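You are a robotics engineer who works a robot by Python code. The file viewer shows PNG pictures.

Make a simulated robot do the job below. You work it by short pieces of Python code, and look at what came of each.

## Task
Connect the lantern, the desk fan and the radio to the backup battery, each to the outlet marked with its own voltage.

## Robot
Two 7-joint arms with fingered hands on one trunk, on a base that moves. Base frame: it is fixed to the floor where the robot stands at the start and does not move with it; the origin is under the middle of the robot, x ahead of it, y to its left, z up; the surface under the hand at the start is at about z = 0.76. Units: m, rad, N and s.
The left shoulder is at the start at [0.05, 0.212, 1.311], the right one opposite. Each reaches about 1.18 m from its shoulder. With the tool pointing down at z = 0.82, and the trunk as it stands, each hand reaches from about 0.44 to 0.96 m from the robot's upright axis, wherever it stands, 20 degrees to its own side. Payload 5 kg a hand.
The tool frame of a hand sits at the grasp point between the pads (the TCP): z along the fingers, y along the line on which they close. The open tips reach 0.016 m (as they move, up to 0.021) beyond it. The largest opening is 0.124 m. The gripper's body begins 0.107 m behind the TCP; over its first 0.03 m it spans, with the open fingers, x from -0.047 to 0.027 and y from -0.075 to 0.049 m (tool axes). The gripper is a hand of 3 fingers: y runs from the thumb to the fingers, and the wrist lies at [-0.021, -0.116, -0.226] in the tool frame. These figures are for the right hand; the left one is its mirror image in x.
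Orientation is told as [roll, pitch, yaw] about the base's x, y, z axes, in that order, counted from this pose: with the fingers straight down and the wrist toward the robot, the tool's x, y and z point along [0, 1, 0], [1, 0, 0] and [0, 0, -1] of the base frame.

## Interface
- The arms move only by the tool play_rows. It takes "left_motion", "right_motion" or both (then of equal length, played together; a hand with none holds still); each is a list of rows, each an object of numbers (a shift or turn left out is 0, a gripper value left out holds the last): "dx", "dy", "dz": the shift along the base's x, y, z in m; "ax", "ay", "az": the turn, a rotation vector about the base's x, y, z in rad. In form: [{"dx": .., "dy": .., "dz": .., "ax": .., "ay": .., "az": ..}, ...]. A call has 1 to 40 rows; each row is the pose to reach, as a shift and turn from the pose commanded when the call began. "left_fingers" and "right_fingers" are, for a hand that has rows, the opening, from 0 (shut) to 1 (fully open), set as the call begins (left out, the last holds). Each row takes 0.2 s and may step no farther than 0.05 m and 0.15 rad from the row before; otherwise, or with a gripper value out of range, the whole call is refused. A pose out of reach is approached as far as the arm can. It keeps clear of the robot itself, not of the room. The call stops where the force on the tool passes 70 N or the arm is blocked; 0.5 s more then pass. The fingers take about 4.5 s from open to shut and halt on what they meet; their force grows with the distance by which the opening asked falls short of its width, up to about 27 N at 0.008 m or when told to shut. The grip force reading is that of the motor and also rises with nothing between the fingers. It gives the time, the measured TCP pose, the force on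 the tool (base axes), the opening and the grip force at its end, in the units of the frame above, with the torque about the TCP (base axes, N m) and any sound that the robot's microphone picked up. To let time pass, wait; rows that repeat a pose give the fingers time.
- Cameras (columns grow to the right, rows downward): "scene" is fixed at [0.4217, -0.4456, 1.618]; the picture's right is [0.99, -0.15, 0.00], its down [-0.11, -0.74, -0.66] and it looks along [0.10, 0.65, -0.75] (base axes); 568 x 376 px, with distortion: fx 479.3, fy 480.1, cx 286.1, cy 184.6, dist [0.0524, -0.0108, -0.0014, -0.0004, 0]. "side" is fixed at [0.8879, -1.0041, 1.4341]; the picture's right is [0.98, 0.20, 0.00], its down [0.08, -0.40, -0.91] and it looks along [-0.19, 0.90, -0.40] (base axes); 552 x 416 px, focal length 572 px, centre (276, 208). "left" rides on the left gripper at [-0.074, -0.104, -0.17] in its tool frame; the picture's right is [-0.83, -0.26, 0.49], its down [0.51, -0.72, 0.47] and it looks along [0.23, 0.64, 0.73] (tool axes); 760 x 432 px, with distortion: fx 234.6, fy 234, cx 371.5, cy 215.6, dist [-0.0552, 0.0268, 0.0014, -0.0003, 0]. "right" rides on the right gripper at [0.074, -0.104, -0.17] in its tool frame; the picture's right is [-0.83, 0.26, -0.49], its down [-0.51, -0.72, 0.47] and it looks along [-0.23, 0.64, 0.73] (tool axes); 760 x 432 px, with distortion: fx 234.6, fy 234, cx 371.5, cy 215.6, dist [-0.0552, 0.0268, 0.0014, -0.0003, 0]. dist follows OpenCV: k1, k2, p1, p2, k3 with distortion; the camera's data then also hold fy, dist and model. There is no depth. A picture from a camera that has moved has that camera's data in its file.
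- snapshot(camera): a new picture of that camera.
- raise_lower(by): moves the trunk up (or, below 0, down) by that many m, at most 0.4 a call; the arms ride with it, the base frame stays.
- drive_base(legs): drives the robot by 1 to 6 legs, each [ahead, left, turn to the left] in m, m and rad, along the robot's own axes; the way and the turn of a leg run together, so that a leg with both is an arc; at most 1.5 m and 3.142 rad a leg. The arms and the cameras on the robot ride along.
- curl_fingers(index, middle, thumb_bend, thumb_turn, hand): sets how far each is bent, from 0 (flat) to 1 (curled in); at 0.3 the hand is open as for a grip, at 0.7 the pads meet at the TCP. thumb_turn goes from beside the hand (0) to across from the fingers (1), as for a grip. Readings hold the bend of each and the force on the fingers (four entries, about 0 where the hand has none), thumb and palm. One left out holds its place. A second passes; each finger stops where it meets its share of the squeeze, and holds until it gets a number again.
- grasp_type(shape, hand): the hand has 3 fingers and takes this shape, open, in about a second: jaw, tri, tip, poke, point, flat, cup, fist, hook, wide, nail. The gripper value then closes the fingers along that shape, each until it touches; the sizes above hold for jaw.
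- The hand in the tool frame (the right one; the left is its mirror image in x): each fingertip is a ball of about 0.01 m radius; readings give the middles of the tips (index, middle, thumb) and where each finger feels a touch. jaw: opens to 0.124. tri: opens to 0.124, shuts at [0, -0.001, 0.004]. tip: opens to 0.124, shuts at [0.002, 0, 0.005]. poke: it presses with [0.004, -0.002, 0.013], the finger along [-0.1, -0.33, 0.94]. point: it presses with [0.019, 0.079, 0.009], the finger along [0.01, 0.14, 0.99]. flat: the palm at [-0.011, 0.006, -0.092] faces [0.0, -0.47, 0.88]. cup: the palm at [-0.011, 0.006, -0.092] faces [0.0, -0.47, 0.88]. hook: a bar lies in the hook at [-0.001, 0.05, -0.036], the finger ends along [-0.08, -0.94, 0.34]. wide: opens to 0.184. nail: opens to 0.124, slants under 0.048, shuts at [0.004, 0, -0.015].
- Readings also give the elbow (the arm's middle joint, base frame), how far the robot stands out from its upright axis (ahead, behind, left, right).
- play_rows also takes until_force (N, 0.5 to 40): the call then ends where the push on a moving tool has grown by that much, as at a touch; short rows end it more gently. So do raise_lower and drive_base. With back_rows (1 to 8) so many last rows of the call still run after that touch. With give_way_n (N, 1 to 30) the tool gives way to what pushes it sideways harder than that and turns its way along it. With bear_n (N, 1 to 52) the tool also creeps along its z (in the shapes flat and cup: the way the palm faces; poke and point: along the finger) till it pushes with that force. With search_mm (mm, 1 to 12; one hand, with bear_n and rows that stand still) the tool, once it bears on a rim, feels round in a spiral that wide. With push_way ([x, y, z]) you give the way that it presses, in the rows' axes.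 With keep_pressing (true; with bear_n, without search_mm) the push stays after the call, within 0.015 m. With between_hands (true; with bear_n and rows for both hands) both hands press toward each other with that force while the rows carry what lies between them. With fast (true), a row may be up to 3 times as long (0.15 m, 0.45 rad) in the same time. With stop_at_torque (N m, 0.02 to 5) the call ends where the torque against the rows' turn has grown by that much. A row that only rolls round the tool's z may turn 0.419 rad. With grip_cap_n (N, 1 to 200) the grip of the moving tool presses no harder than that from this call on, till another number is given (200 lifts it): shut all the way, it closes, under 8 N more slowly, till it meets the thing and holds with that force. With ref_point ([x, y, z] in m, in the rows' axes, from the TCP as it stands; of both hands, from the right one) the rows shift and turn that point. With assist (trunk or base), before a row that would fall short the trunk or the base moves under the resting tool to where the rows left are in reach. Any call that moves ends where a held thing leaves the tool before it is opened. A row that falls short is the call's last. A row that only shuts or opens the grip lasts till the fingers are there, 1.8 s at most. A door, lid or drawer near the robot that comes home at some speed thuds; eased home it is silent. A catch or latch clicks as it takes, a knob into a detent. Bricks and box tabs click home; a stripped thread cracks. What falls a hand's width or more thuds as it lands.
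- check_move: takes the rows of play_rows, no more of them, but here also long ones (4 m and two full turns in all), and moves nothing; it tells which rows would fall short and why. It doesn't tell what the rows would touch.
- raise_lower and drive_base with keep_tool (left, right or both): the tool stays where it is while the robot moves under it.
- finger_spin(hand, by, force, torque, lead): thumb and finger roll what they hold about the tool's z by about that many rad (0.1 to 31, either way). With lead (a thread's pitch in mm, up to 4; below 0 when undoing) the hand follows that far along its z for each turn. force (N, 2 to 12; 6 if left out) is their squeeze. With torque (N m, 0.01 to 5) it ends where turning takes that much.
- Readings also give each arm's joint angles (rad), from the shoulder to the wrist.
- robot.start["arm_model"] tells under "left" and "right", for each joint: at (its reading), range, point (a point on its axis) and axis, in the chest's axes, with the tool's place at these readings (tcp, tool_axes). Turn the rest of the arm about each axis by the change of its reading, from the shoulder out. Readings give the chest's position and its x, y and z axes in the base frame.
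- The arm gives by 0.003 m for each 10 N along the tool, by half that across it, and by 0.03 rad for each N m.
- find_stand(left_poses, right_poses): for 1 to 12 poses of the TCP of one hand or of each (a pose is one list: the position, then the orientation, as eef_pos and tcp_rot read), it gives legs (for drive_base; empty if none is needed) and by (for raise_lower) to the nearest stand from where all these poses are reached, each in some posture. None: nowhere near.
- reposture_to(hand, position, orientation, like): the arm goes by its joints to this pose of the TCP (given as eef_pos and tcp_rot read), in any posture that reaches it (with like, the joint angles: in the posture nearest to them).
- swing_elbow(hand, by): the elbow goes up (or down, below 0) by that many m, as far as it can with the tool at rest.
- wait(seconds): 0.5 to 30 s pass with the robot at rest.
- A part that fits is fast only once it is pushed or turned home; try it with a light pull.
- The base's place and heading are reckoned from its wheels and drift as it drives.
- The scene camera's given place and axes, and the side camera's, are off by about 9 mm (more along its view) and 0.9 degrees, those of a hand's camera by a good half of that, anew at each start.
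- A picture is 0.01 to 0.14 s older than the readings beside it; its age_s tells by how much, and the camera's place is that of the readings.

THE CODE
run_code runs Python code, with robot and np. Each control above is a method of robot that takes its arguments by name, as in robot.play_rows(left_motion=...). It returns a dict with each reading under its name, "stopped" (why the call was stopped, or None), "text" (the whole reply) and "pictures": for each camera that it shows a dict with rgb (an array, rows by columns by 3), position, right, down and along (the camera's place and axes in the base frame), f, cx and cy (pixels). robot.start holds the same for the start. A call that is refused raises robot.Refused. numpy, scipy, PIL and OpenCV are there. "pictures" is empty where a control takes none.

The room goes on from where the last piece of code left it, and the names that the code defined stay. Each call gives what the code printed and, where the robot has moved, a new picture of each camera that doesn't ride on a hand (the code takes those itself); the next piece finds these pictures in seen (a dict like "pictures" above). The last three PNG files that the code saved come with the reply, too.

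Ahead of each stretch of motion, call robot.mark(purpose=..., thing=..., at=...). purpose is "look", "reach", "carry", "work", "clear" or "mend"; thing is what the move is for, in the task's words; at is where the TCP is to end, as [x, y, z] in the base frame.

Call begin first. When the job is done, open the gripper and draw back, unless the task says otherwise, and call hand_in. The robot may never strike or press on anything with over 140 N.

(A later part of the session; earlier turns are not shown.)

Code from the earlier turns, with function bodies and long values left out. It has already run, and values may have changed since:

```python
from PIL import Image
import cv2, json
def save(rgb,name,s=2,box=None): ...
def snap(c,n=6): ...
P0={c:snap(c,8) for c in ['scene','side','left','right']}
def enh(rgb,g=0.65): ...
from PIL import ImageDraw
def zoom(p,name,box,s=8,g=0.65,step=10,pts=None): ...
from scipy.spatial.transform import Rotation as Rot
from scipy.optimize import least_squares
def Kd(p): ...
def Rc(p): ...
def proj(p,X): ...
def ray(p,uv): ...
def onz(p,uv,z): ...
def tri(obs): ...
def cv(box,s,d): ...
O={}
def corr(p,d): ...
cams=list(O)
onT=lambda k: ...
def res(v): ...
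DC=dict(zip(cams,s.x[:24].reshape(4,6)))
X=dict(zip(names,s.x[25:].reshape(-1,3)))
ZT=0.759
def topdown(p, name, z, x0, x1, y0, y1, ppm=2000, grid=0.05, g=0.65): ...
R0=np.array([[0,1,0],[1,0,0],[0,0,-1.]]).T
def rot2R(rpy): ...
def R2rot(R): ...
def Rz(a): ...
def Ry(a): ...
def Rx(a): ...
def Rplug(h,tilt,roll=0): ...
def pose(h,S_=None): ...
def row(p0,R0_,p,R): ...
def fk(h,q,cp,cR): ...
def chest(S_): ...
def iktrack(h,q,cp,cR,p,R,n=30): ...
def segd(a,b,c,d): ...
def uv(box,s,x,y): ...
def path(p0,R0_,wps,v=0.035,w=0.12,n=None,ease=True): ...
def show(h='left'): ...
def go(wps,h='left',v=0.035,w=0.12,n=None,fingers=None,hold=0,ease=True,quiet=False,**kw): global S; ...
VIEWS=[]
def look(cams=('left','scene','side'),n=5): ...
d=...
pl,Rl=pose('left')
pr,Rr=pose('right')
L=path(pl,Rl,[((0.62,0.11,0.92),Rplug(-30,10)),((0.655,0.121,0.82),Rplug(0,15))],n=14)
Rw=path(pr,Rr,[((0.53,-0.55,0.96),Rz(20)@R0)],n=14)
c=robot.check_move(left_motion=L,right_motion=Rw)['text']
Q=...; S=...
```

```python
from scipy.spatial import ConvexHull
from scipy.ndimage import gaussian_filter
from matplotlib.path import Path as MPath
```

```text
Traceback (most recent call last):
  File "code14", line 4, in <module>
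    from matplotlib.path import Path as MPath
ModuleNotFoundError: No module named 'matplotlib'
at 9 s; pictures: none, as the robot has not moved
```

```python
from scipy.spatial import ConvexHull
from scipy.ndimage import gaussian_filter, binary_fill_holes, label as cclabel
CT={'left':np.array([-0.074,-0.104,-0.17])}
_R=np.array([[-0.8300,-0.2617,0.4924],[0.5074,-0.7210,0.4719],[0.2315,0.6416,0.7313]]).T
u_,s_,vt_=np.linalg.svd(_R);CR={'left':u_@vt_}
def toolfromcam(p):
    R=Rc(p)@CR['left'].T;return np.asarray(p['position'])-R@CT['left'],R
def ring(p,uv0,r=12):
    x0,y0=int(max(0,uv0[0]-r)),int(max(0,uv0[1]-r))
    a=np.asarray(p['rgb'],np.float32)[y0:y0+2*r+1,x0:x0+2*r+1]
    a=cv2.resize(a,None,fx=8,fy=8,interpolation=cv2.INTER_CUBIC)
    yv=a[...,1]-a[...,2]
    m=binary_fill_holes(yv>(yv.max()+np.median(yv))/2*1.05);lab,n=cclabel(m)
    best=min(range(1,n+1),key=lambda i:np.hypot(*(np.argwhere(lab==i).mean(0)[::-1]/8+[x0,y0]-uv0)))
    c=np.argwhere(lab==best).mean(0)[::-1];return (c+.5)/8-.5+[x0,y0]
# observations: (camera, picture, epoch, {name:uv})
OBS=[('scene',P0['scene'],None,dict(O['scene'])),('side',P0['side'],None,dict(O['side'])),('left',P0['left'],0,dict(O['left'])),('right',P0['right'],0,dict(O['right']))]
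OBS[0][3].update(cv((270,185),8,dict(c1=(56,548),c2=(403,444),c3=(532,411),c4=(469,303),c5=(535,635))))
OBS[1][3].update(cv((150,130),4.5,dict(c1=(209,621),c2=(399,619),c3=(469,621),c4=(468,588),c5=(409,686))))
OBS[2][3].update(cv((360,0),4.5,dict(c2=(997,959),c3=(905,895),c4=(813,972),c5=(1128,829))))
OBS.append(('left',VIEWS[0]['left'],1,cv((330,80),4,dict(c1=(547,1047),c2=(416,836),c3=(381,770),c4=(316,822),c5=(523,740),J12=(176,564),bBfn=(238,554),gA=(1016,883),gB=(851,645),yA=(495,363),yB=(674,408),fTff=(189,251),fTbf=(140,185),fTfn=(350,133),railBfn=(508,206),railTfn=(483,135),lBfn=(307,1268),lTfn=(219,1298),lTbn=(74,1056),lBbn=(178,1066)))))
OBS.append(('left',VIEWS[1]['left'],1,{**cv((245,50),5,dict(bTff=(602,292),bTbf=(912,103),bTbn=(1499,276),bTfn=(1088,563),bBfn=(1075,872),bBff=(682,562),bBbn=(1397,637),J5=(702,509),J9=(825,597),J12=(980,709),rTff=(55,218),rTbf=(281,111),rTbn=(387,249),rTfn=(95,402),rBbn=(529,574),wB=(821,1100),wA=(611,800),tabBL=(1095,58),railTff=(752,72),railTbf=(795,50))),**cv((540,335),12,dict(yA=(1252,832)))}))
for c,p,e,o in OBS:
    for k in ['J5','J9','J12','rJ','lJ']:
        if k in o and not(c=='right'):
            n_=ring(p,o[k],12 if p is VIEWS[1]['left'] else 8);print(c,k,np.round(n_-o[k],2),end='; ')
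            if np.linalg.norm(n_-o[k])<1:o[k]=n_
def drift(p,e):
    q=dict(p);R=Rot.from_euler('z',e[2]).as_matrix();c=np.array([0.65,0.15,0])
    q['position']=R@(p['position']-c)+c+[e[0],e[1],0]
    for k in('right','down','along'):q[k]=R@p[k]
    return q
def BA(verbose=True):
    global DC,X,ZT,EP,VC
    names=sorted({k for *_,o in OBS for k in o});names=[k for k in names if sum(k in o for *_,o in OBS)>1]
    X0=np.array([X[k] if k in X else tri([(p,o[k]) for c,p,e,o in OBS if k in o])[0] for k in names])
    nv=len(OBS)
    def camsof(v):
        D=dict(zip(cams,v[:24].reshape(4,6)));ep=v[25:28];J=v[28:28+6*nv].reshape(nv,6);out=[]
        for (c,p,e,o),j in zip(OBS,J):
            q=corr(p,D[c]+j)
            if e==0:q=drift(q,ep)
            out.append(q)
        return D,ep,J,out
    def res(v):
        D,ep,J,Cs=camsof(v);zt=v[24];X=dict(zip(names,v[28+6*nv:].reshape(-1,3)));r=[]
        for (c,p,e,o),q in zip(OBS,Cs):
            ks=[k for k in o if k in X];sg=np.array([0.2 if 'J' in k else 0.35 if k[0]=='c' else 0.7 for k in ks])
            r+=list(((proj(q,[X[k] for k in ks])-np.array([o[k] for k in ks]))/sg[:,None]).ravel())
        for c in cams:
            s=1 if c in('scene','side') else .55
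            r+=list(D[c][:3]/(np.array([.005,.005,.009])*s))+list(D[c][3:]/(0.009*s))
        r+=list(ep/[.004,.004,.004])+list((J/[.0005,.0005,.0005,.001,.001,.001]).ravel())
        for c,p,Xw,u,sg in CTRL: r+=list((proj(corr(p,D[c]),Xw)[0]-u)/sg)
        for k in X:
            if onT(k): r.append((X[k][2]-zt-0.0005)/0.001)
            if k in('wA','wB','yA','yB','gA','gB'): r.append((X[k][2]-zt-0.0055)/0.001)
            if k[0]=='c': r.append((X[k][2]-zt-0.0045)/0.0015)
        for o in ['rT','lT','bT','fT','railT']:
            zs=np.array([X[k][2] for k in X if k.startswith(o)]); r+=list((zs-zs.mean())/0.0007)
        zs=np.array([X[k][2] for k in X if 'J' in k]);r+=list((zs-zs.mean())/0.0003)
        r+=list((X['J5']+X['J12']-2*X['J9'])/0.0002)
        r.append((zt-0.76)/0.005)
        return np.array(r)
    s=least_squares(res,np.r_[np.concatenate([DC[c] for c in cams]),ZT,np.zeros(3+6*nv),X0.ravel()],loss='soft_l1',x_scale=0.001,max_nfev=25)
    DC,EP,J,VC=camsof(s.x);ZT=s.x[24];X.update(dict(zip(names,s.x[28+6*nv:].reshape(-1,3))))
    cov=np.linalg.inv(s.jac.T@s.jac);sd=np.sqrt(np.diag(cov))
    print('\n',DC,'ZT',ZT,'+-',sd[24],'ep',EP,'rms',np.sqrt(np.mean(s.fun**2)),'sd left',sd[12:18]);print(J)
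    if verbose:
        for i,k in enumerate(names): print(k,X[k],sd[28+6*nv+3*i:][:3])
CTRL=[]
BA()
V=VIEWS[1];pt,Rt=toolfromcam(V['left']);W=[pt+Rt@t for t in np.array(S['left_fingertips'])]
zoom(V['left'],'a.png',(330,200,420,310),10,pts=proj(corr(V['left'],DC['left']),W))
V=VIEWS[0];pt,Rt=toolfromcam(V['left']);W=[pt+Rt@t for t in np.array(S['left_fingertips'])]
zoom(V['side'],'b.png',(180,120,260,180),12,pts=proj(corr(V['side'],DC['side']),W))
zoom(V['scene'],'c.png',(265,115,360,180),12,pts=proj(corr(V['scene'],DC['scene']),W))
```

```text
scene J5 [ 0.04 -0.17]; scene J9 [ 0.11 -0.  ]; scene J12 [0.25 0.05]; scene rJ [ 0.12 -0.04]; scene lJ [ 0.21 -0.06]; left J5 [ 0.1  -0.32]; left J9 [ 0.09 -0.13]; left J12 [-0.03  0.01]; left rJ [ 0.17 -0.25]; left J12 [-0.05 -0.34]; left J5 [ 0.18 -0.24]; left J9 [ 0.06 -0.16]; left J12 [-0.11 -0.1 ]; 
 {'scene': array([-0.0006,  0.0018,  0.0135, -0.0064, -0.0003,  0.008 ]), 'side': array([ 0.0018,  0.0042, -0.0002, -0.0018,  0.0076,  0.005 ]), 'left': array([ 0.0003,  0.0008, -0.0038, -0.0041, -0.0012, -0.0043]), 'right': array([ 0.0019,  0.0001, -0.0022, -0.0009,  0.0017,  0.002 ])} ZT 0.7595234736461351 +- 0.0032613179570012145 ep [ 0.0017  0.0009 -0.001 ] rms 0.8292718344803103 sd left [0.002  0.0021 0.0031 0.0026 0.0028 0.0031]
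[[-0.0001  0.     -0.     -0.      0.0001  0.0004]
 [ 0.      0.     -0.0001  0.     -0.      0.0005]
 [-0.0002 -0.0001  0.0001  0.0003 -0.0001 -0.0002]
 [ 0.      0.     -0.0001 -0.0002  0.0001  0.0001]
 [-0.0003 -0.0004  0.001  -0.     -0.0009 -0.0007]
 [ 0.0023  0.002  -0.0022 -0.001   0.0012  0.0004]]
J12 [0.7547 0.1776 0.7999] [0.0027 0.0025 0.0032]
J5 [0.7219 0.2822 0.7998] [0.0028 0.0028 0.0032]
J9 [0.7383 0.2299 0.7999] [0.0028 0.0026 0.0032]
bBbn [0.8682 0.182  0.7599] [0.0032 0.0029 0.0034]
bBff [0.7155 0.3107 0.7604] [0.0031 0.0032 0.0034]
bBfn [0.7656 0.1527 0.7608] [0.0028 0.0026 0.0034]
bTbf [0.816  0.3406 0.857 ] [0.0033 0.0033 0.0032]
bTbn [0.8653 0.183  0.8568] [0.0031 0.0027 0.0031]
bTff [0.7156 0.3088 0.8565] [0.003  0.0031 0.0031]
bTfn [0.7654 0.1518 0.857 ] [0.0027 0.0025 0.0031]
c1 [0.4807 0.0991 0.768 ] [0.0026 0.0027 0.0045]
c2 [0.576  0.1168 0.765 ] [0.0025 0.0023 0.0033]
c3 [0.6112 0.1207 0.7652] [0.0026 0.0023 0.0033]
c4 [0.6024 0.1605 0.7625] [0.0026 0.0024 0.0034]
c5 [0.5974 0.0562 0.7626] [0.0025 0.0022 0.0033]
fTbf [1.0396 0.1063 0.8414] [0.0058 0.0032 0.0035]
fTbn [ 1.0509 -0.007   0.8423] [0.0037 0.003  0.0033]
fTff [0.9271 0.0933 0.8428] [0.0032 0.0026 0.0033]
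fTfn [ 0.9448 -0.0228  0.8425] [0.0032 0.0026 0.0033]
gA [ 0.4809 -0.0692  0.765 ] [0.0026 0.0023 0.0033]
gB [ 0.5773 -0.0772  0.7647] [0.0025 0.0022 0.0034]
lBbn [0.5235 0.2645 0.76  ] [0.0029 0.0034 0.0034]
lBfn [0.4367 0.2238 0.7604] [0.0029 0.003  0.0034]
lTbn [0.5238 0.2651 0.8409] [0.0028 0.0033 0.0036]
lTff [0.3928 0.3088 0.8412] [0.0032 0.0042 0.0037]
lTfn [0.4356 0.2227 0.8412] [0.0028 0.0031 0.0036]
rBbn [0.668  0.3353 0.7603] [0.0031 0.0037 0.0034]
rBfn [0.5823 0.3207 0.7602] [0.003  0.0031 0.0034]
rJ [0.5759 0.3463 0.8   ] [0.0029 0.003  0.0032]
rTbf [0.646  0.4773 0.8764] [0.0032 0.0045 0.0032]
rTbn [0.6677 0.3323 0.8768] [0.0029 0.0032 0.0031]
rTff [0.5599 0.4796 0.8755] [0.0036 0.012  0.0033]
rTfn [0.5834 0.3188 0.8762] [0.0029 0.003  0.0031]
railBfn [ 0.9106 -0.0875  0.76  ] [0.0034 0.0026 0.0034]
railTbf [0.841  0.5167 0.8164] [0.0037 0.005  0.0034]
railTbn [ 0.931  -0.0848  0.8164] [0.0032 0.0027 0.0033]
railTff [0.8215 0.5143 0.8162] [0.0036 0.0049 0.0034]
railTfn [ 0.9139 -0.0867  0.8161] [0.0031 0.0026 0.0033]
tabBL [0.984  0.5392 0.7596] [0.0044 0.0053 0.0035]
wA [0.6687 0.2243 0.7646] [0.0028 0.0028 0.0034]
wB [0.6895 0.1207 0.7647] [0.0026 0.0024 0.0033]
yA [ 0.7991 -0.0254  0.7644] [0.0027 0.0023 0.0034]
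yB [ 0.7177 -0.0842  0.7649] [0.0026 0.0023 0.0034]
at 9 s; pictures: a.png, b.png, c.png
```

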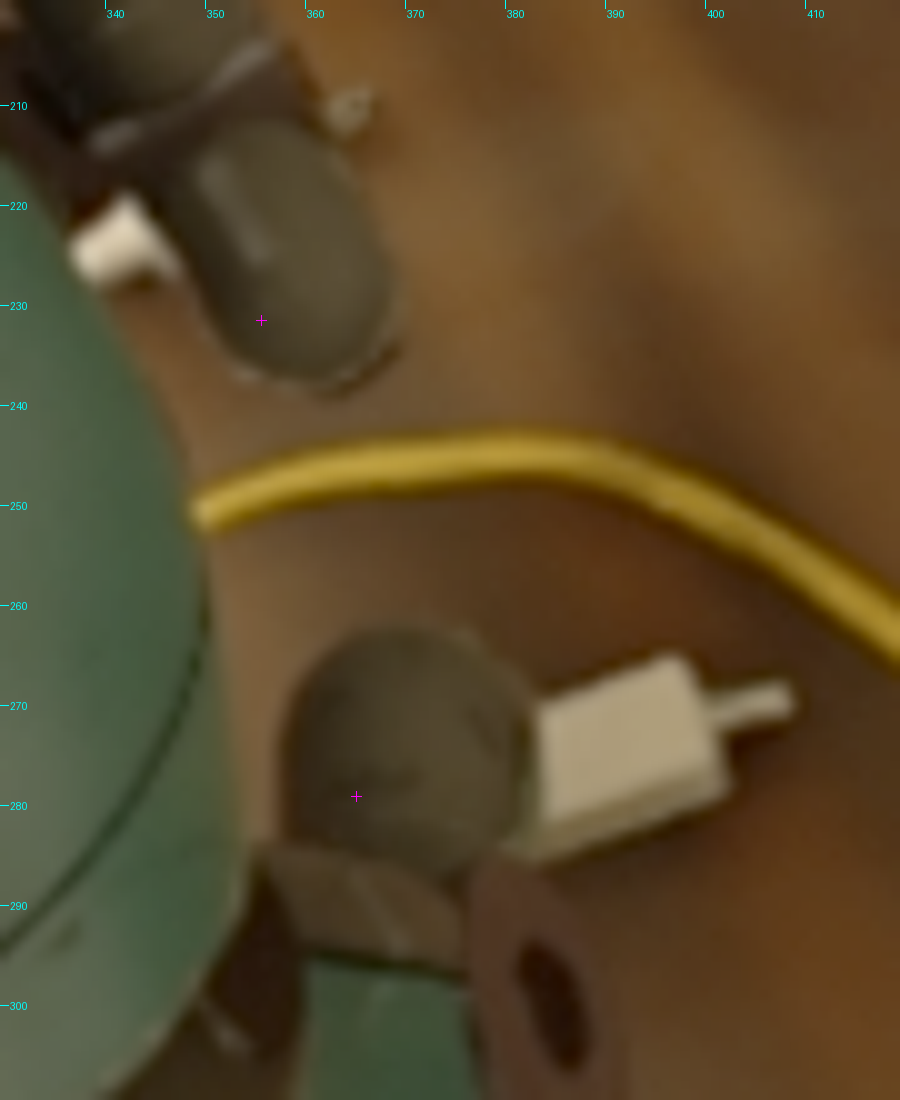

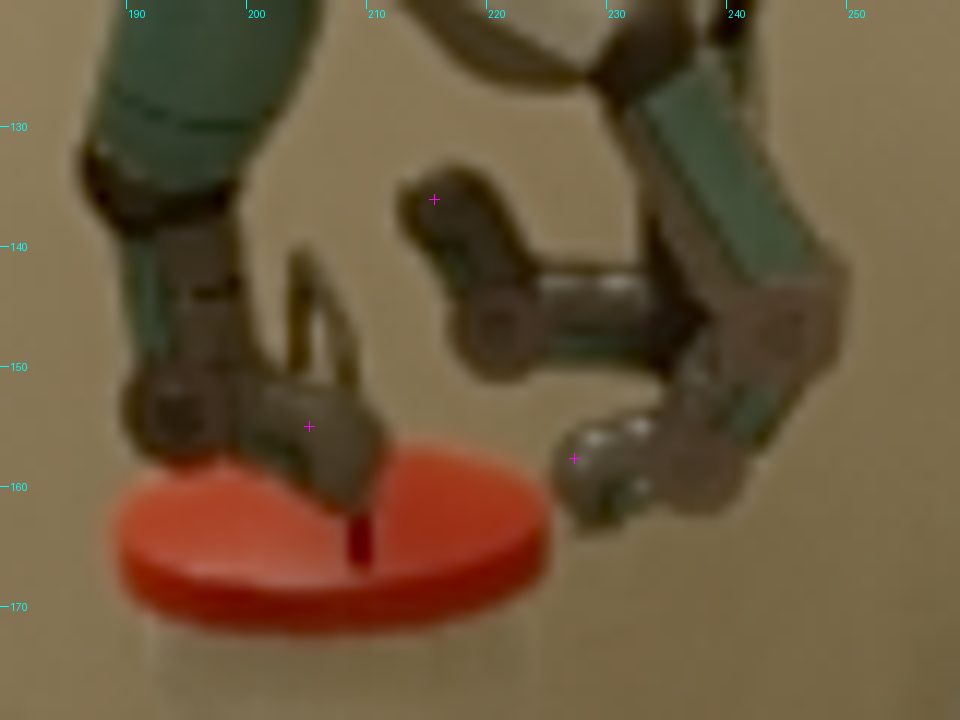

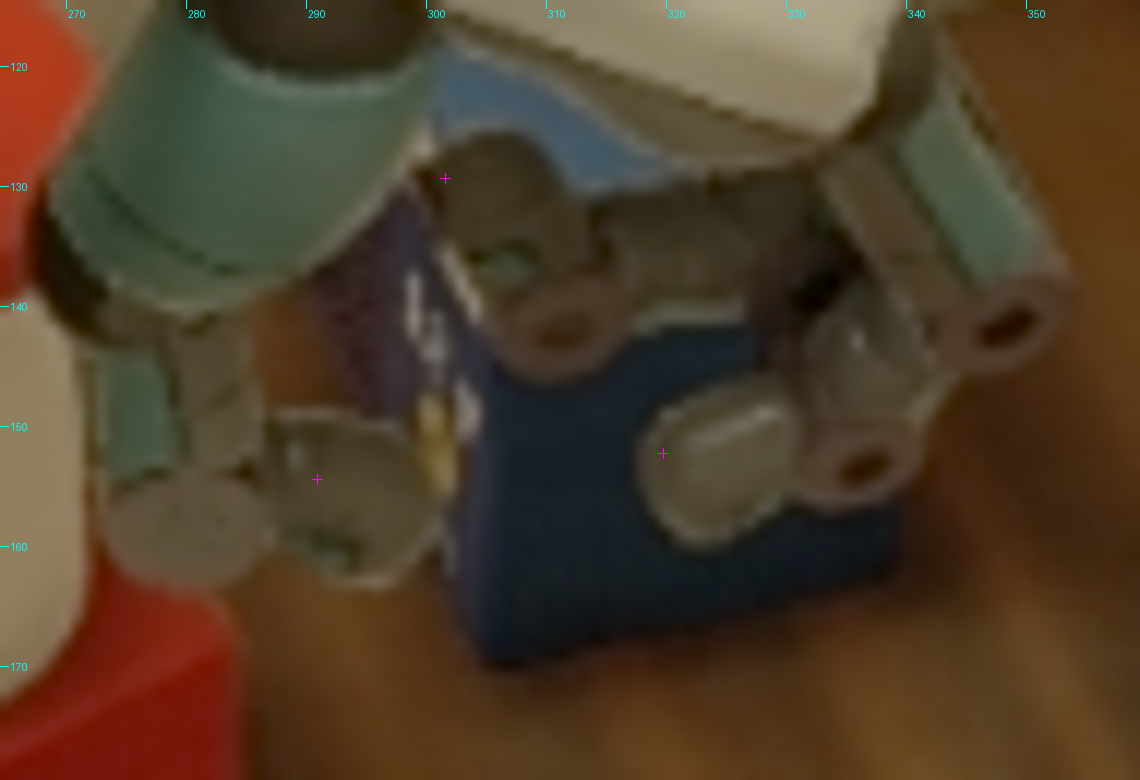

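```python
CTRL=[]
tp=np.array(S['left_fingertips'])
V=VIEWS[1];pt,Rt=toolfromcam(V['left'])
CTRL+=[('left',V['left'],pt+Rt@tp[0],np.array([359,228.]),0.7),('left',V['left'],pt+Rt@tp[2],np.array([370,274.5]),0.7)]
V=VIEWS[0];pt,Rt=toolfromcam(V['left'])
for c,us in [('side',[(229.7,158.7),(217.5,137.2),(208,157)]),('scene',[(323,153.8),(305.5,130.5),(295.3,155.5)])]:
    CTRL+=[(c,V[c],pt+Rt@t,np.array(u),0.8) for t,u in zip(tp,us)]
pt,Rt=pose('right',robot.start);tp2=np.array(robot.start['right_fingertips'])
CTRL+=[('right',P0['right'],pt+Rt@tp2[0],np.array([382,207.5]),1.5),('right',P0['right'],pt+Rt@tp2[1],np.array([398.5,218]),1.5)]
BA()
for c,p,Xw,u,sg in CTRL: print(c,proj(corr(p,DC[c]),Xw)[0]-u)
for (c,p,e,o),q in zip(OBS,VC): print(c,{k:np.round(proj(q,X[k])[0]-o[k],1).tolist() for k in o if k in X})
```

```text
{'scene': array([-0.0068, -0.0002,  0.0069, -0.0071, -0.0006,  0.005 ]), 'side': array([ 0.0021,  0.0012, -0.007 , -0.0024,  0.004 ,  0.0042]), 'left': array([-0.003 ,  0.0025, -0.0076, -0.0084,  0.    , -0.0084]), 'right': array([ 0.0017, -0.0016, -0.0076,  0.0011,  0.0056, -0.0028])} ZT 0.759656635139271 +- 0.0015897285479788597 ep [-0.0013  0.0015 -0.0034] rms 0.530996138481371 sd left [0.0008 0.0007 0.0013 0.0023 0.0023 0.0026]
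[[-0.     -0.      0.     -0.0001  0.      0.0001]
 [ 0.     -0.     -0.      0.0001 -0.      0.    ]
 [ 0.      0.      0.0001  0.0002 -0.0001 -0.0001]
 [-0.      0.0001 -0.     -0.0001  0.0001 -0.0001]
 [ 0.0002  0.0001 -0.     -0.0007  0.0003 -0.0006]
 [ 0.     -0.0003 -0.0001  0.0004  0.0001  0.0004]]
J12 [0.7505 0.1805 0.7999] [0.0007 0.001  0.0015]
J5 [0.7168 0.2857 0.7999] [0.0008 0.0012 0.0015]
J9 [0.7336 0.2331 0.7999] [0.0007 0.0011 0.0015]
bBbn [0.8651 0.1851 0.7601] [0.0014 0.0017 0.0018]
bBff [0.7101 0.3141 0.7607] [0.0013 0.0018 0.0019]
bBfn [0.7615 0.1551 0.761 ] [0.0009 0.0013 0.0019]
bTbf [0.8113 0.3448 0.858 ] [0.0014 0.002  0.0017]
bTbn [0.8619 0.1861 0.858 ] [0.0012 0.0015 0.0016]
bTff [0.7102 0.3122 0.8576] [0.0011 0.0017 0.0016]
bTfn [0.7611 0.1545 0.858 ] [0.0009 0.0013 0.0016]
c1 [0.4754 0.1023 0.7627] [0.0008 0.0012 0.002 ]
c2 [0.5708 0.1186 0.7648] [0.0007 0.001  0.0016]
c3 [0.6063 0.1228 0.7649] [0.0008 0.001  0.0017]
c4 [0.5973 0.1628 0.7619] [0.0008 0.001  0.0017]
c5 [0.5924 0.0576 0.7627] [0.0008 0.0009 0.0016]
fTbf [1.0292 0.1119 0.8437] [0.0035 0.0021 0.002 ]
fTbn [ 1.049  -0.005   0.8438] [0.0022 0.0021 0.002 ]
fTff [0.924  0.0962 0.8439] [0.0016 0.0016 0.0019]
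fTfn [ 0.9421 -0.0203  0.8437] [0.0017 0.0015 0.0019]
gA [ 0.4756 -0.069   0.7651] [0.0011 0.0012 0.0017]
gB [ 0.5721 -0.0762  0.7649] [0.001  0.0011 0.0017]
lBbn [0.517  0.2659 0.7605] [0.0011 0.0022 0.0019]
lBfn [0.43   0.2259 0.7605] [0.0011 0.0018 0.0019]
lTbn [0.5174 0.2667 0.8427] [0.0011 0.002  0.0023]
lTff [0.3854 0.3103 0.8428] [0.0016 0.0031 0.0023]
lTfn [0.4292 0.2242 0.8429] [0.001  0.0019 0.0023]
rBbn [0.662  0.3388 0.7604] [0.0013 0.0024 0.0019]
rBfn [0.5763 0.3239 0.7605] [0.0012 0.0016 0.0018]
rJ [0.57   0.3499 0.8   ] [0.0009 0.0013 0.0016]
rTbf [0.6395 0.4807 0.878 ] [0.0014 0.0031 0.0017]
rTbn [0.6618 0.3356 0.8782] [0.001  0.0016 0.0016]
rTff [0.5541 0.4679 0.878 ] [0.0016 0.0031 0.0017]
rTfn [0.5771 0.322  0.8778] [0.0011 0.0015 0.0016]
railBfn [ 0.9078 -0.0859  0.7602] [0.0019 0.0015 0.0019]
railTbf [0.8359 0.5221 0.8169] [0.0018 0.0036 0.002 ]
railTbn [ 0.9287 -0.0832  0.817 ] [0.0017 0.0018 0.002 ]
railTff [0.8161 0.5191 0.8168] [0.0018 0.0036 0.002 ]
railTfn [ 0.9112 -0.0847  0.8166] [0.0017 0.0017 0.0019]
tabBL [0.9795 0.5441 0.76  ] [0.0025 0.0037 0.0019]
wA [0.6634 0.2268 0.7648] [0.001  0.0015 0.0018]
wB [0.6848 0.1227 0.7648] [0.0008 0.0011 0.0018]
yA [ 0.7961 -0.0251  0.7651] [0.0011 0.001  0.0017]
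yB [ 0.7137 -0.0828  0.765 ] [0.0012 0.0012 0.0018]
left [0.0932 0.2874]
left [-1.1192  0.1576]
side [-0.1072  0.3012]
side [0.524  0.3899]
side [-0.2869 -0.6198]
scene [ 0.3685 -0.3429]
scene [0.0331 0.233 ]
scene [-0.4728  0.0902]
right [-0.3678 -0.6312]
right [ 1.2631 -0.6679]
scene {'tabFL': [3.4, 0.9], 'rTff': [0.2, -0.3], 'rTbf': [0.1, -0.1], 'rTbn': [0.0, 0.8], 'rTfn': [1.1, 0.0], 'rBfn': [-0.0, 0.2], 'rBbn': [-0.5, -0.2], 'rJ': [0.0, 0.1], 'lTff': [0.0, -0.1], 'lTfn': [-0.2, 0.1], 'lTbn': [-0.2, 0.2], 'lBfn': [-0.2, -0.2], 'lBbn': [0.0, 0.5], 'bTff': [-0.3, 0.0], 'bTbf': [0.3, 0.0], 'bTbn': [0.0, 0.3], 'bTfn': [-0.0, 0.1], 'bBfn': [0.2, -0.1], 'bBff': [0.1, -0.2], 'J5': [0.1, 0.0], 'J9': [0.0, -0.1], 'J12': [-0.0, -0.2], 'railTff': [0.0, -0.1], 'railTbf': [-0.2, -0.1], 'tabBL': [-0.1, 0.2], 'wA': [-0.1, -0.1], 'wB': [0.3, 0.1], 'yA': [0.1, -0.5], 'gA': [-0.3, -0.2], 'gB': [0.1, -0.6], 'c1': [0.0, -0.0], 'c2': [0.1, 0.1], 'c3': [-0.1, 0.4], 'c4': [-0.4, 0.3], 'c5': [-0.2, 0.0]}
side {'rTfn': [-0.1, 0.0], 'rTbn': [-0.3, -0.1], 'rTbf': [-0.1, 0.2], 'rBfn': [0.1, 0.2], 'rBbn': [-0.2, 0.1], 'lTfn': [1.3, 0.1], 'lTbn': [-0.1, -0.4], 'lTff': [-0.1, 0.2], 'lBfn': [1.1, 0.8], 'lBbn': [-0.2, 0.6], 'bTfn': [0.3, 0.1], 'bTbn': [0.2, -0.1], 'bTff': [0.4, -0.2], 'bBfn': [0.4, 0.2], 'bBbn': [0.2, -0.4], 'wA': [-0.0, -0.1], 'wB': [0.1, 0.2], 'yA': [0.4, 0.3], 'yB': [0.1, 0.1], 'gA': [0.2, 0.2], 'gB': [-0.0, 0.0], 'fTff': [0.4, 0.1], 'fTfn': [0.1, -0.7], 'fTbn': [-0.2, 0.4], 'fBfn': [1.6, 1.1], 'fBbn': [1.4, 1.1], 'railTfn': [-0.0, -0.1], 'railTbn': [0.1, 0.3], 'railTff': [-0.3, -0.1], 'railTbf': [0.1, -0.1], 'c1': [0.9, -0.3], 'c2': [-0.4, -0.1], 'c3': [-0.8, -0.0], 'c4': [-0.3, -0.1], 'c5': [-0.2, 0.1]}
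left {'bTff': [0.6, -0.0], 'bTbf': [-0.5, -0.3], 'bTbn': [-1.1, -0.6], 'bTfn': [0.5, 0.9], 'bBfn': [0.0, 0.4], 'bBff': [0.1, 0.7], 'J5': [0.0, 0.1], 'J9': [0.1, -0.0], 'J12': [0.1, 0.0], 'rTbn': [-0.3, 0.1], 'rTfn': [0.5, 0.4], 'rBfn': [-0.1, 0.1], 'rJ': [-0.0, 0.0], 'wA': [0.8, 0.0], 'wB': [0.4, -0.3], 'fTff': [0.1, -0.1], 'fTbf': [0.2, -0.3], 'fTfn': [0.1, -0.1], 'railTfn': [0.2, -0.1], 'railBfn': [-0.0, -0.1], 'c2': [-0.3, 0.1], 'c3': [-0.4, -0.1], 'c4': [-0.1, -0.2], 'c5': [-0.1, -0.3]}
right {'bTfn': [-0.3, 0.1], 'bTbn': [-0.3, 0.2], 'bBfn': [0.0, 0.1], 'J12': [0.1, -0.0], 'fTff': [-0.1, -0.3], 'fTfn': [0.4, 0.1], 'fTbn': [0.1, -0.5], 'railTbn': [-0.3, 0.1], 'railBfn': [0.1, 0.2], 'yA': [-0.5, -0.0], 'yB': [-0.3, 0.1], 'wB': [-0.1, -0.2], 'gB': [0.2, 0.4]}
left {'c1': [0.3, 0.1], 'c2': [0.3, -0.1], 'c3': [0.0, -0.1], 'c4': [-0.1, -0.2], 'c5': [-0.1, -0.0], 'J12': [-0.0, 0.1], 'bBfn': [0.5, 1.1], 'gA': [0.1, -0.1], 'gB': [-0.2, -0.1], 'yA': [-0.0, -0.4], 'yB': [0.1, -0.4], 'fTff': [1.0, 1.2], 'fTbf': [-0.4, 0.1], 'fTfn': [-0.0, 0.7], 'railBfn': [-0.2, 0.0], 'railTfn': [-0.5, -0.1], 'lBfn': [0.2, 0.2], 'lTfn': [0.1, 0.1], 'lTbn': [-0.1, -0.2], 'lBbn': [-0.8, 0.0]}
left {'bTff': [-0.1, -0.5], 'bTbf': [-0.2, 0.6], 'bTbn': [0.1, 0.2], 'bTfn': [0.7, -0.1], 'bBfn': [0.2, -0.1], 'bBff': [0.4, 0.3], 'bBbn': [-0.0, 0.2], 'J5': [-0.0, -0.0], 'J9': [-0.0, -0.0], 'J12': [-0.0, -0.0], 'rTff': [-0.1, 0.3], 'rTbf': [-0.1, -0.1], 'rTbn': [0.2, 0.1], 'rTfn': [-0.1, -0.9], 'rBbn': [0.5, 0.1], 'wB': [-0.4, -0.1], 'wA': [0.2, -0.5], 'tabBL': [0.0, -0.3], 'railTff': [0.2, -0.0], 'railTbf': [0.2, 0.3], 'yA': [-0.1, 0.2]}
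at 9 s; pictures: none, as the robot has not moved
```

```python
ZT=0.76
PD=dict(L=0.030,W=0.013,H=0.010,bl=0.0095,br=0.0022)
def polycov(poly,G,soft=0.2):
    h=ConvexHull(poly);d=(G@h.equations[:,:2].T+h.equations[:,2]).max(-1)
    return np.clip(0.5-d/(2*soft),0,1)
def plugparts(c,R,D):
    L,W,H=D['L'],D['W'],D['H'];th=np.linspace(0,2*np.pi,12,endpoint=False)
    circ=lambda x,r:np.stack([np.full(12,x),r*np.cos(th),r*np.sin(th)],1)
    T=lambda a:c+np.array(a)@R.T
    bar=T(np.vstack([circ(L/2,D['br']),circ(L/2+D['bl'],D['br'])]))
    rel=T(np.vstack([circ(-L/2,0.0043),circ(-L/2-0.012,0.003)]));cab=T(np.vstack([circ(-L/2-0.012,0.0022),circ(-L/2-0.03,0.0022)]))
    faces=[];hs=np.array([L,W,H])/2
    for ax in range(3):
        for sg in(1,-1):
            o=[i for i in range(3) if i!=ax];P_=[]
            for a,b in((1,1),(1,-1),(-1,-1),(-1,1)):
                v=np.zeros(3);v[ax]=sg;v[o[0]]=a;v[o[1]]=b;P_.append(v*hs)
            faces.append((T(P_),sg*R[:,ax]))
    return bar,rel,cab,faces
class Roi:
    def __init__(s,cam,c,R,pad=3,excl=None,front=None,sig=0.6):
        s.cam=cam;s.sig=sig
        bar,rel,cab,faces=plugparts(c,R,PD)
        pts=np.vstack([bar,rel]+[f for f,n in faces])
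        if front is not None:
            loc=(pts-c)@R;loc[:,0]=np.maximum(loc[:,0],front);pts=c+loc@R.T
        u=proj(cam,pts);Hh,Ww=cam['rgb'].shape[:2]
        s.x0,s.y0=np.maximum(np.floor(u.min(0))-pad-2,0).astype(int);x1,y1=np.minimum(np.ceil(u.max(0))+pad+3,[Ww,Hh]).astype(int)
        s.box=(s.x0,s.y0,x1,y1)
        s.img=np.asarray(cam['rgb'],float)[s.y0:y1,s.x0:x1];h,w=s.img.shape[:2]
        s.g=np.stack(np.meshgrid(np.arange(w)+s.x0,np.arange(h)+s.y0),-1).astype(float)
        s.G=np.stack(np.meshgrid((np.arange(3*w)-1)/3+s.x0,(np.arange(3*h)-1)/3+s.y0),-1)
        hh=ConvexHull(u);s.m=(s.g@hh.equations[:,:2].T+hh.equations[:,2]).max(-1)<pad
        if excl is not None: s.m&=~excl(s.g)
    def render(s,c,R,D):
        bar,rel,cab,faces=plugparts(c,R,D);o=s.cam['position']
        vis=[i for i,(f,n) in enumerate(faces) if n@(o-f.mean(0))>2e-4]
        cov=lambda P_:polycov(proj(s.cam,P_),s.G)
        body=cov(np.vstack([f for f,n in faces]));b=cov(bar);r=np.maximum(cov(rel),cov(cab))
        if 0 in vis: body=body*(1-b)
        else: b=b*(1-body)
        if 1 in vis: body=body*(1-r)
        else: r=r*(1-body)
        fc=[cov(faces[i][0])+1e-6 for i in vis];tot=sum(fc)
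        lay=[body*f/tot for f in fc]+[b,r]
        lay=[gaussian_filter(l,3*s.sig)[1::3,1::3] for l in lay];bg=1-sum(lay)
        halo=gaussian_filter(1-bg,3)*bg
        gx=(s.g-s.g.mean((0,1)))/20
        A=np.stack(lay+[bg,bg*gx[...,0],bg*gx[...,1],halo],-1)
        Am=A[s.m];mu=np.median(s.img[s.m],0);k=len(lay)
        pri=np.zeros((A.shape[-1],3));pri[:k+1]=mu
        ins=s.m&(sum(lay[:-2])>0.7)
        if ins.any(): pri[:k]=s.img[ins].mean(0)
        lam=0.3
        co=np.linalg.solve(Am.T@Am+lam*np.eye(A.shape[-1]),Am.T@s.img[s.m]+lam*pri)
        return A@co
    def res(s,c,R,D): return (s.render(c,R,D)-s.img)[s.m].ravel()/5
def sheet(items,name,sc=8):
    ims=[]
    for r,c,R,D in items:
        a=np.vstack([r.img,r.render(c,R,D)*r.m[...,None]]);im=Image.fromarray(enh(np.clip(a,0,255)).astype(np.uint8))
        k=min(sc,700//a.shape[0]);im=im.resize((a.shape[1]*k,a.shape[0]*k),Image.BICUBIC);d=ImageDraw.Draw(im)
        bar,rel,cab,faces=plugparts(c,R,D)
        for P_ in [f for f,n in faces if n@(r.cam['position']-f.mean(0))>0]+[bar[12:]]:
            u=(proj(r.cam,P_)-[r.x0,r.y0]+.5)*k;d.line([tuple(x) for x in u]+[tuple(u[0])],fill=(255,0,255))
        ims.append(im)
    W_=sum(i.width+5 for i in ims);out=Image.new('RGB',(W_,max(i.height for i in ims)));x=0
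    for i in ims: out.paste(i,(x,0));x+=i.width+5
    out.save(name)
hd=dict(wA=17,wB=0,yA=-52,yB=-55,gA=-90,gB=-95)
PL={k:np.r_[X[k][:2]-0.0245*Rz(h)[:2,0],h] for k,h in hd.items()}
use=dict(yA=[0,1,2,3,4,5],yB=[1,2,3,4],gB=[0,1,2,3,4],gA=[0,1,4],wA=[0,1,2],wB=[0,1,2,4,5])
thumbex=lambda g:np.hypot(g[...,0]-370,g[...,1]-278)<16
ROI={k:[Roi(VC[i],np.r_[PL[k][:2],ZT+.005],Rz(PL[k][2]),excl=thumbex if i==5 else None) for i in use[k]] for k in use}
def fitflat(rois,x0,D=None,dims=False):
    def f(v):
        D_=dict(PD)
        if dims: D_.update(L=v[3]/1e3,W=v[4]/1e3,H=v[5]/1e3,bl=v[6]/1e3)
        return np.concatenate([r.res(np.r_[v[:2]/1e3,ZT+D_['H']/2],Rz(v[2]),D_) for r in rois])
    v0=np.r_[x0[:2]*1e3,x0[2]]
    if dims: v0=np.r_[v0,30,13,10,9.5]
    s=least_squares(lambda d:f(v0+d-1),np.ones(len(v0)),diff_step=0.03,max_nfev=15);v=v0+s.x-1
    return np.r_[v[:2]/1e3,v[2:]],np.sqrt(np.mean(s.fun**2))
for k in use:
    v,e=fitflat(ROI[k],PL[k],dims=True);print(k,v,e);PL[k]=v[:3]
    D_=dict(PD,L=v[3]/1e3,W=v[4]/1e3,H=v[5]/1e3,bl=v[6]/1e3)
    if k in('yA','gB','wB'): sheet([(r,np.r_[v[:2],ZT+D_['H']/2],Rz(v[2]),D_) for r in ROI[k]],k+'.png')
```

```text
yA [  0.7831  -0.0062 -53.88    26.9681  12.6081   8.4879   8.9543] 1.639671890067301
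yB [  0.7008  -0.0643 -54.6827  27.5119  12.9275   8.647    7.3044] 1.232896174204253
gB [  0.5744  -0.0532 -96.2045  26.7794  11.7761   9.2369   9.0017] 1.3830439206615743
gA [  0.4762  -0.0473 -91.7002  26.7028  12.1219   9.2987   7.2868] 1.246433574977642
wA [ 0.6406  0.2226 11.3096 27.8859 12.9086  8.5257  9.9142] 1.2673506016081688
wB [ 0.6613  0.1237  0.062  27.9706 12.8676  9.3803  9.5516] 1.6817495046635333
at 9 s; pictures: yA.png, gB.png, wB.png
```

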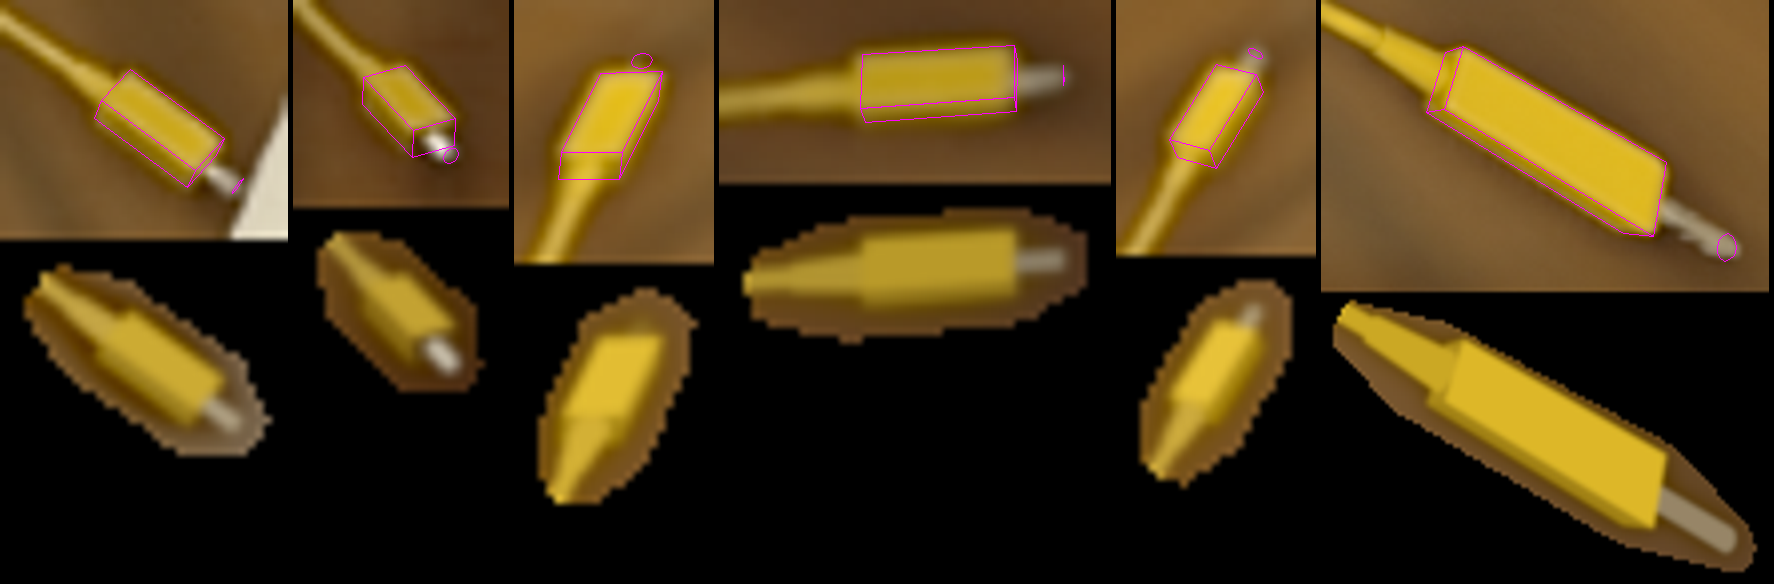

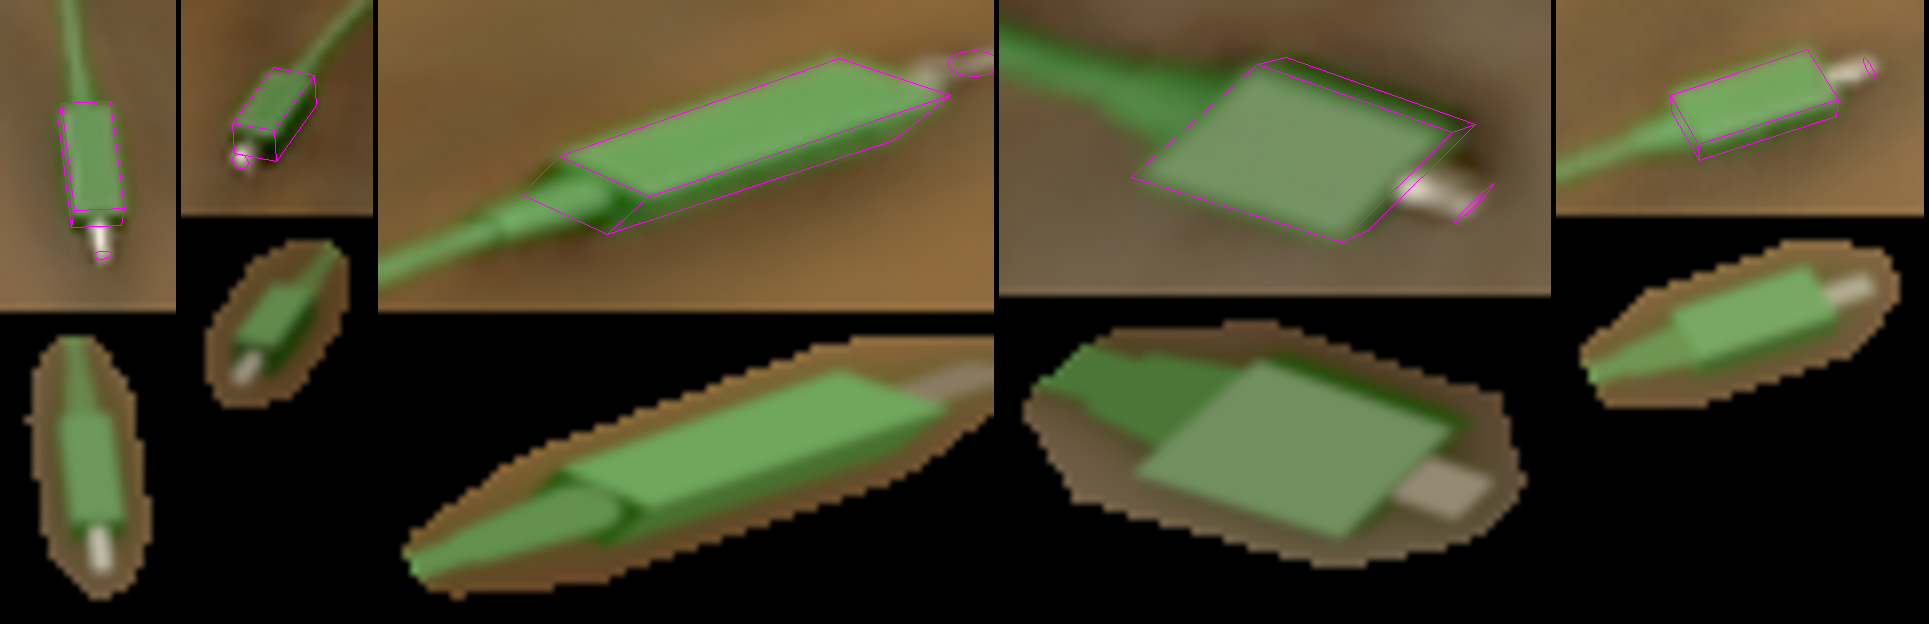

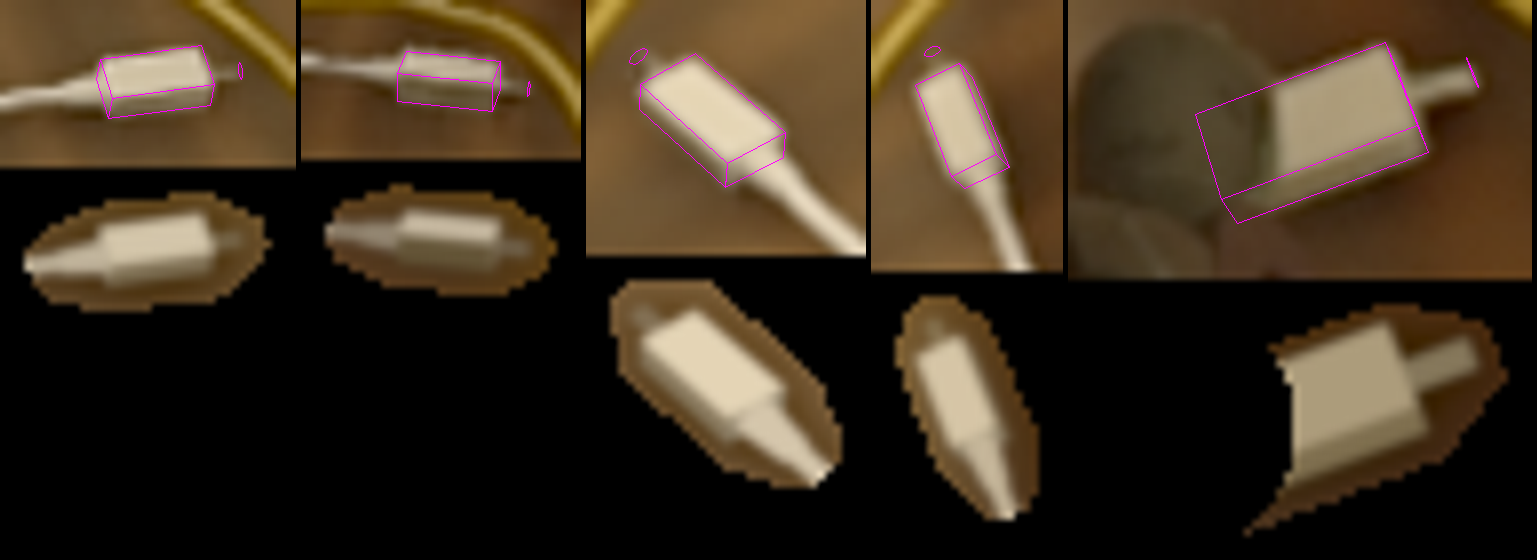

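```python
PD.update(L=0.0275,W=0.0127,H=0.009,bl=0.0095)
for k in use: PL[k]=fitflat(ROI[k],PL[k])[0]
print(PL)
_pose0=pose
def pose(h,S_=None):
    if h=='left' and S_ is None: return toolfromcam(robot.snapshot(camera='left')['pictures']['left'])
    return _pose0(h,S_)
MT=np.array([-0.004,0,-0.016])
def grasp_pose(pl,tilt,up,back=0.0035):
    R=Rplug(pl[2],tilt);c=np.r_[pl[:2],ZT+0.0105+up]-back*Rz(pl[2])[:,0]
    return c-R@MT,R
TILT=12
g=grasp_pose(PL['wB'],TILT,0.004);print(g[0])
robot.mark(purpose='reach',thing='white cable plug',at=g[0].tolist())
go([(g[0]+[0,0,0.015],g[1]),g],v=0.018,fingers=0.024/0.124)
print(pose('left')[0])
Q=look(('left','side'))
zoom(Q['left'],'a.png',(320,200,430,310),9)
zoom(Q['side'],'b.png',(240,220,310,290),12)
```

```text
{'wA': array([ 0.6406,  0.2225, 11.2217]), 'wB': array([0.6615, 0.1237, 0.2485]), 'yA': array([  0.7827,  -0.006 , -53.8926]), 'yB': array([  0.7006,  -0.064 , -54.7319]), 'gA': array([  0.4762,  -0.0463, -91.5626]), 'gB': array([  0.5744,  -0.0531, -96.1891])}
[0.6574 0.1237 0.758 ]
t 10.3 stop None pos [0.6585 0.1232 0.7605] rot [-0.213  0.     1.578] F [-0.1, 0.5, -0.6] M [-0.04, -0.02, 0.0] open 0.0237 grip 0.2 [0.1, 0.0, 0.1, 0.0, 0.0, 0.1]
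   tips [[-0.0052, 0.0215, -0.0134], [0.0127, -0.0043, -0.0568], [-0.0027, -0.0228, -0.0173]] q [ 0.518  0.08   0.033  1.773 -0.572 -1.696  1.468] elbow [ 0.165  -0.0025  0.8454]
    left joints allow a turn about the tool's z of : [5.411, -2.618]
    stops so far : 1
[0.6589 0.124  0.7584]
view 2
at 10 s; pictures: scene, side, a.png, b.png
```

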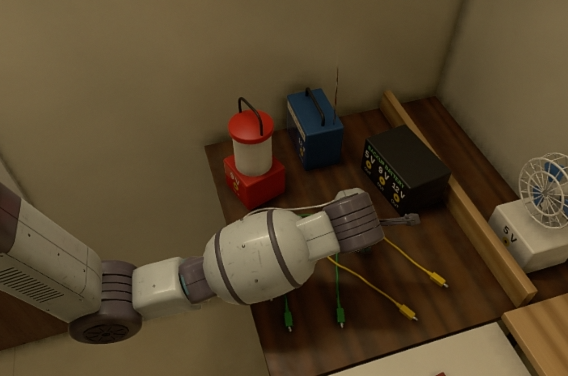

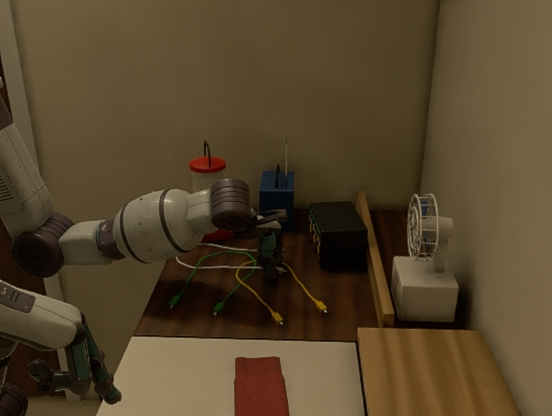

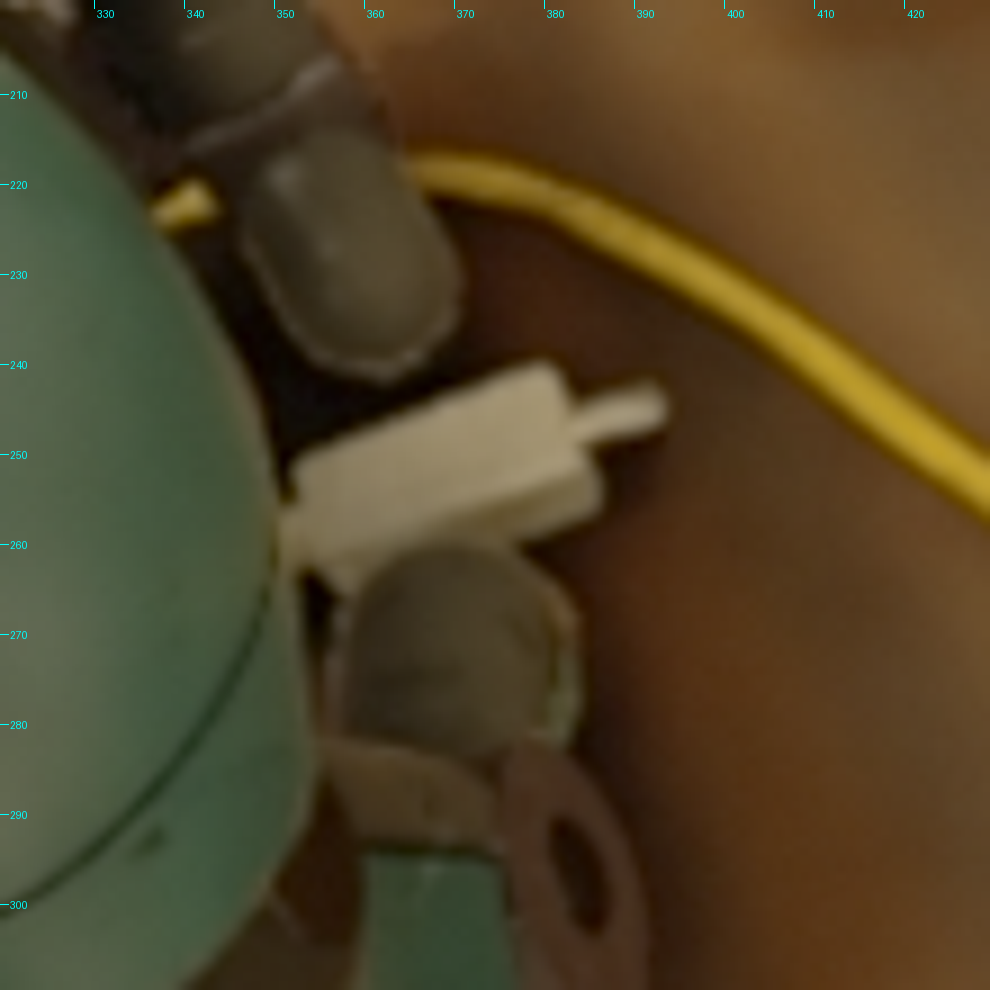

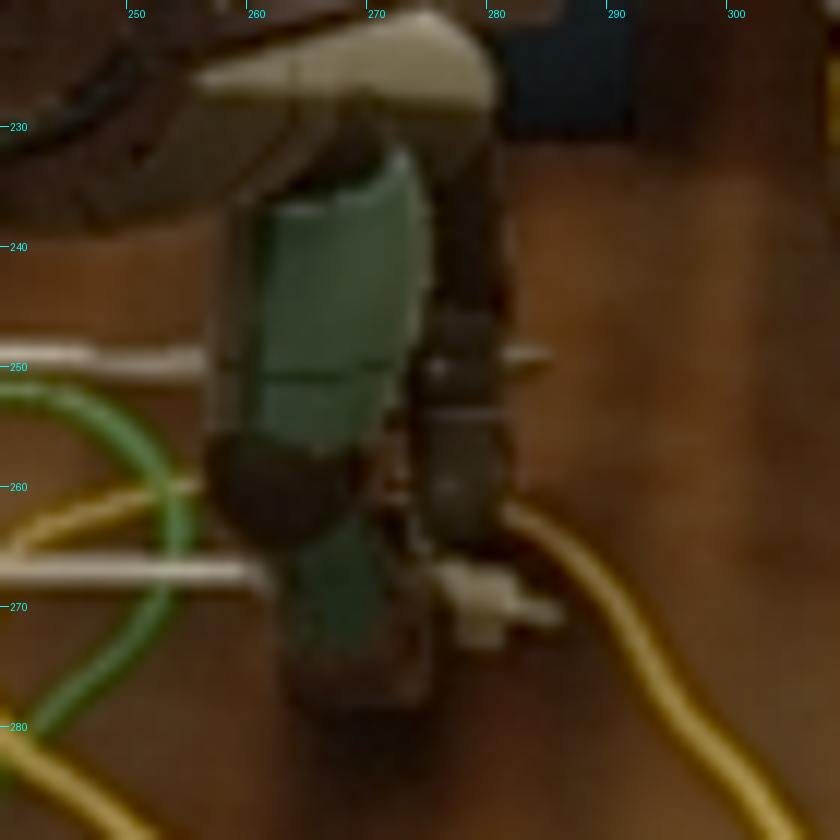

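```python
def lcam(V): return corr(V['left'],DC['left'])
def fingerex(V):
    pt,Rt=toolfromcam(V['left']);tp=np.array(V['S']['left_fingertips']);u=proj(lcam(V),[pt+Rt@tp[0],pt+Rt@tp[2]])
    return lambda g:(np.hypot(*(g-u[0]).transpose(2,0,1))<12.5)|(np.hypot(*(g-u[1]-[1,0]).transpose(2,0,1))<14.5)|(g[...,0]<352+(g[...,1]-258)*0.25)
Q=VIEWS[2];r=Roi(lcam(Q),np.r_[PL['wB'][:2],ZT+.0045],Rz(PL['wB'][2]),excl=fingerex(Q));print(fitflat([r],PL['wB']))
robot.mark(purpose='reach',thing='white cable plug',at=[0.658,0.124,0.754])
S=robot.play_rows(left_motion=[dict(dx=-0.0005),dict(dx=-0.001),dict(dx=-0.001),dict(dx=-0.001)],bear_n=3,push_way=[0,0,-1]);show();print(pose('left')[0])
```

```text
(array([ 0.6612,  0.1242, -0.3415]), np.float64(1.764039932015832))
t 11.4 stop None pos [0.6579 0.1229 0.7548] rot [-0.216 -0.002  1.577] F [0.8, -0.2, 0.5] M [-0.01, -0.02, 0.0] open 0.024 grip 0.1 [0.0, 0.0, 0.1, 0.0, 0.2, 0.0]
   tips [[-0.0056, 0.021, -0.0148], [0.0127, -0.0043, -0.0568], [-0.0032, -0.0223, -0.0158]] q [ 0.513  0.079  0.033  1.768 -0.572 -1.686  1.475] elbow [ 0.1657 -0.0015  0.8444]
    left_mean force : [0.03, -0.32, -0.14]
    right_mean force : [0.27, 0.14, 0.13]
    left joints allow a turn about the tool's z of : [5.411, -2.618]
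    stops so far : 1
[0.6587 0.1241 0.7545]
at 11 s; pictures: scene, side
```

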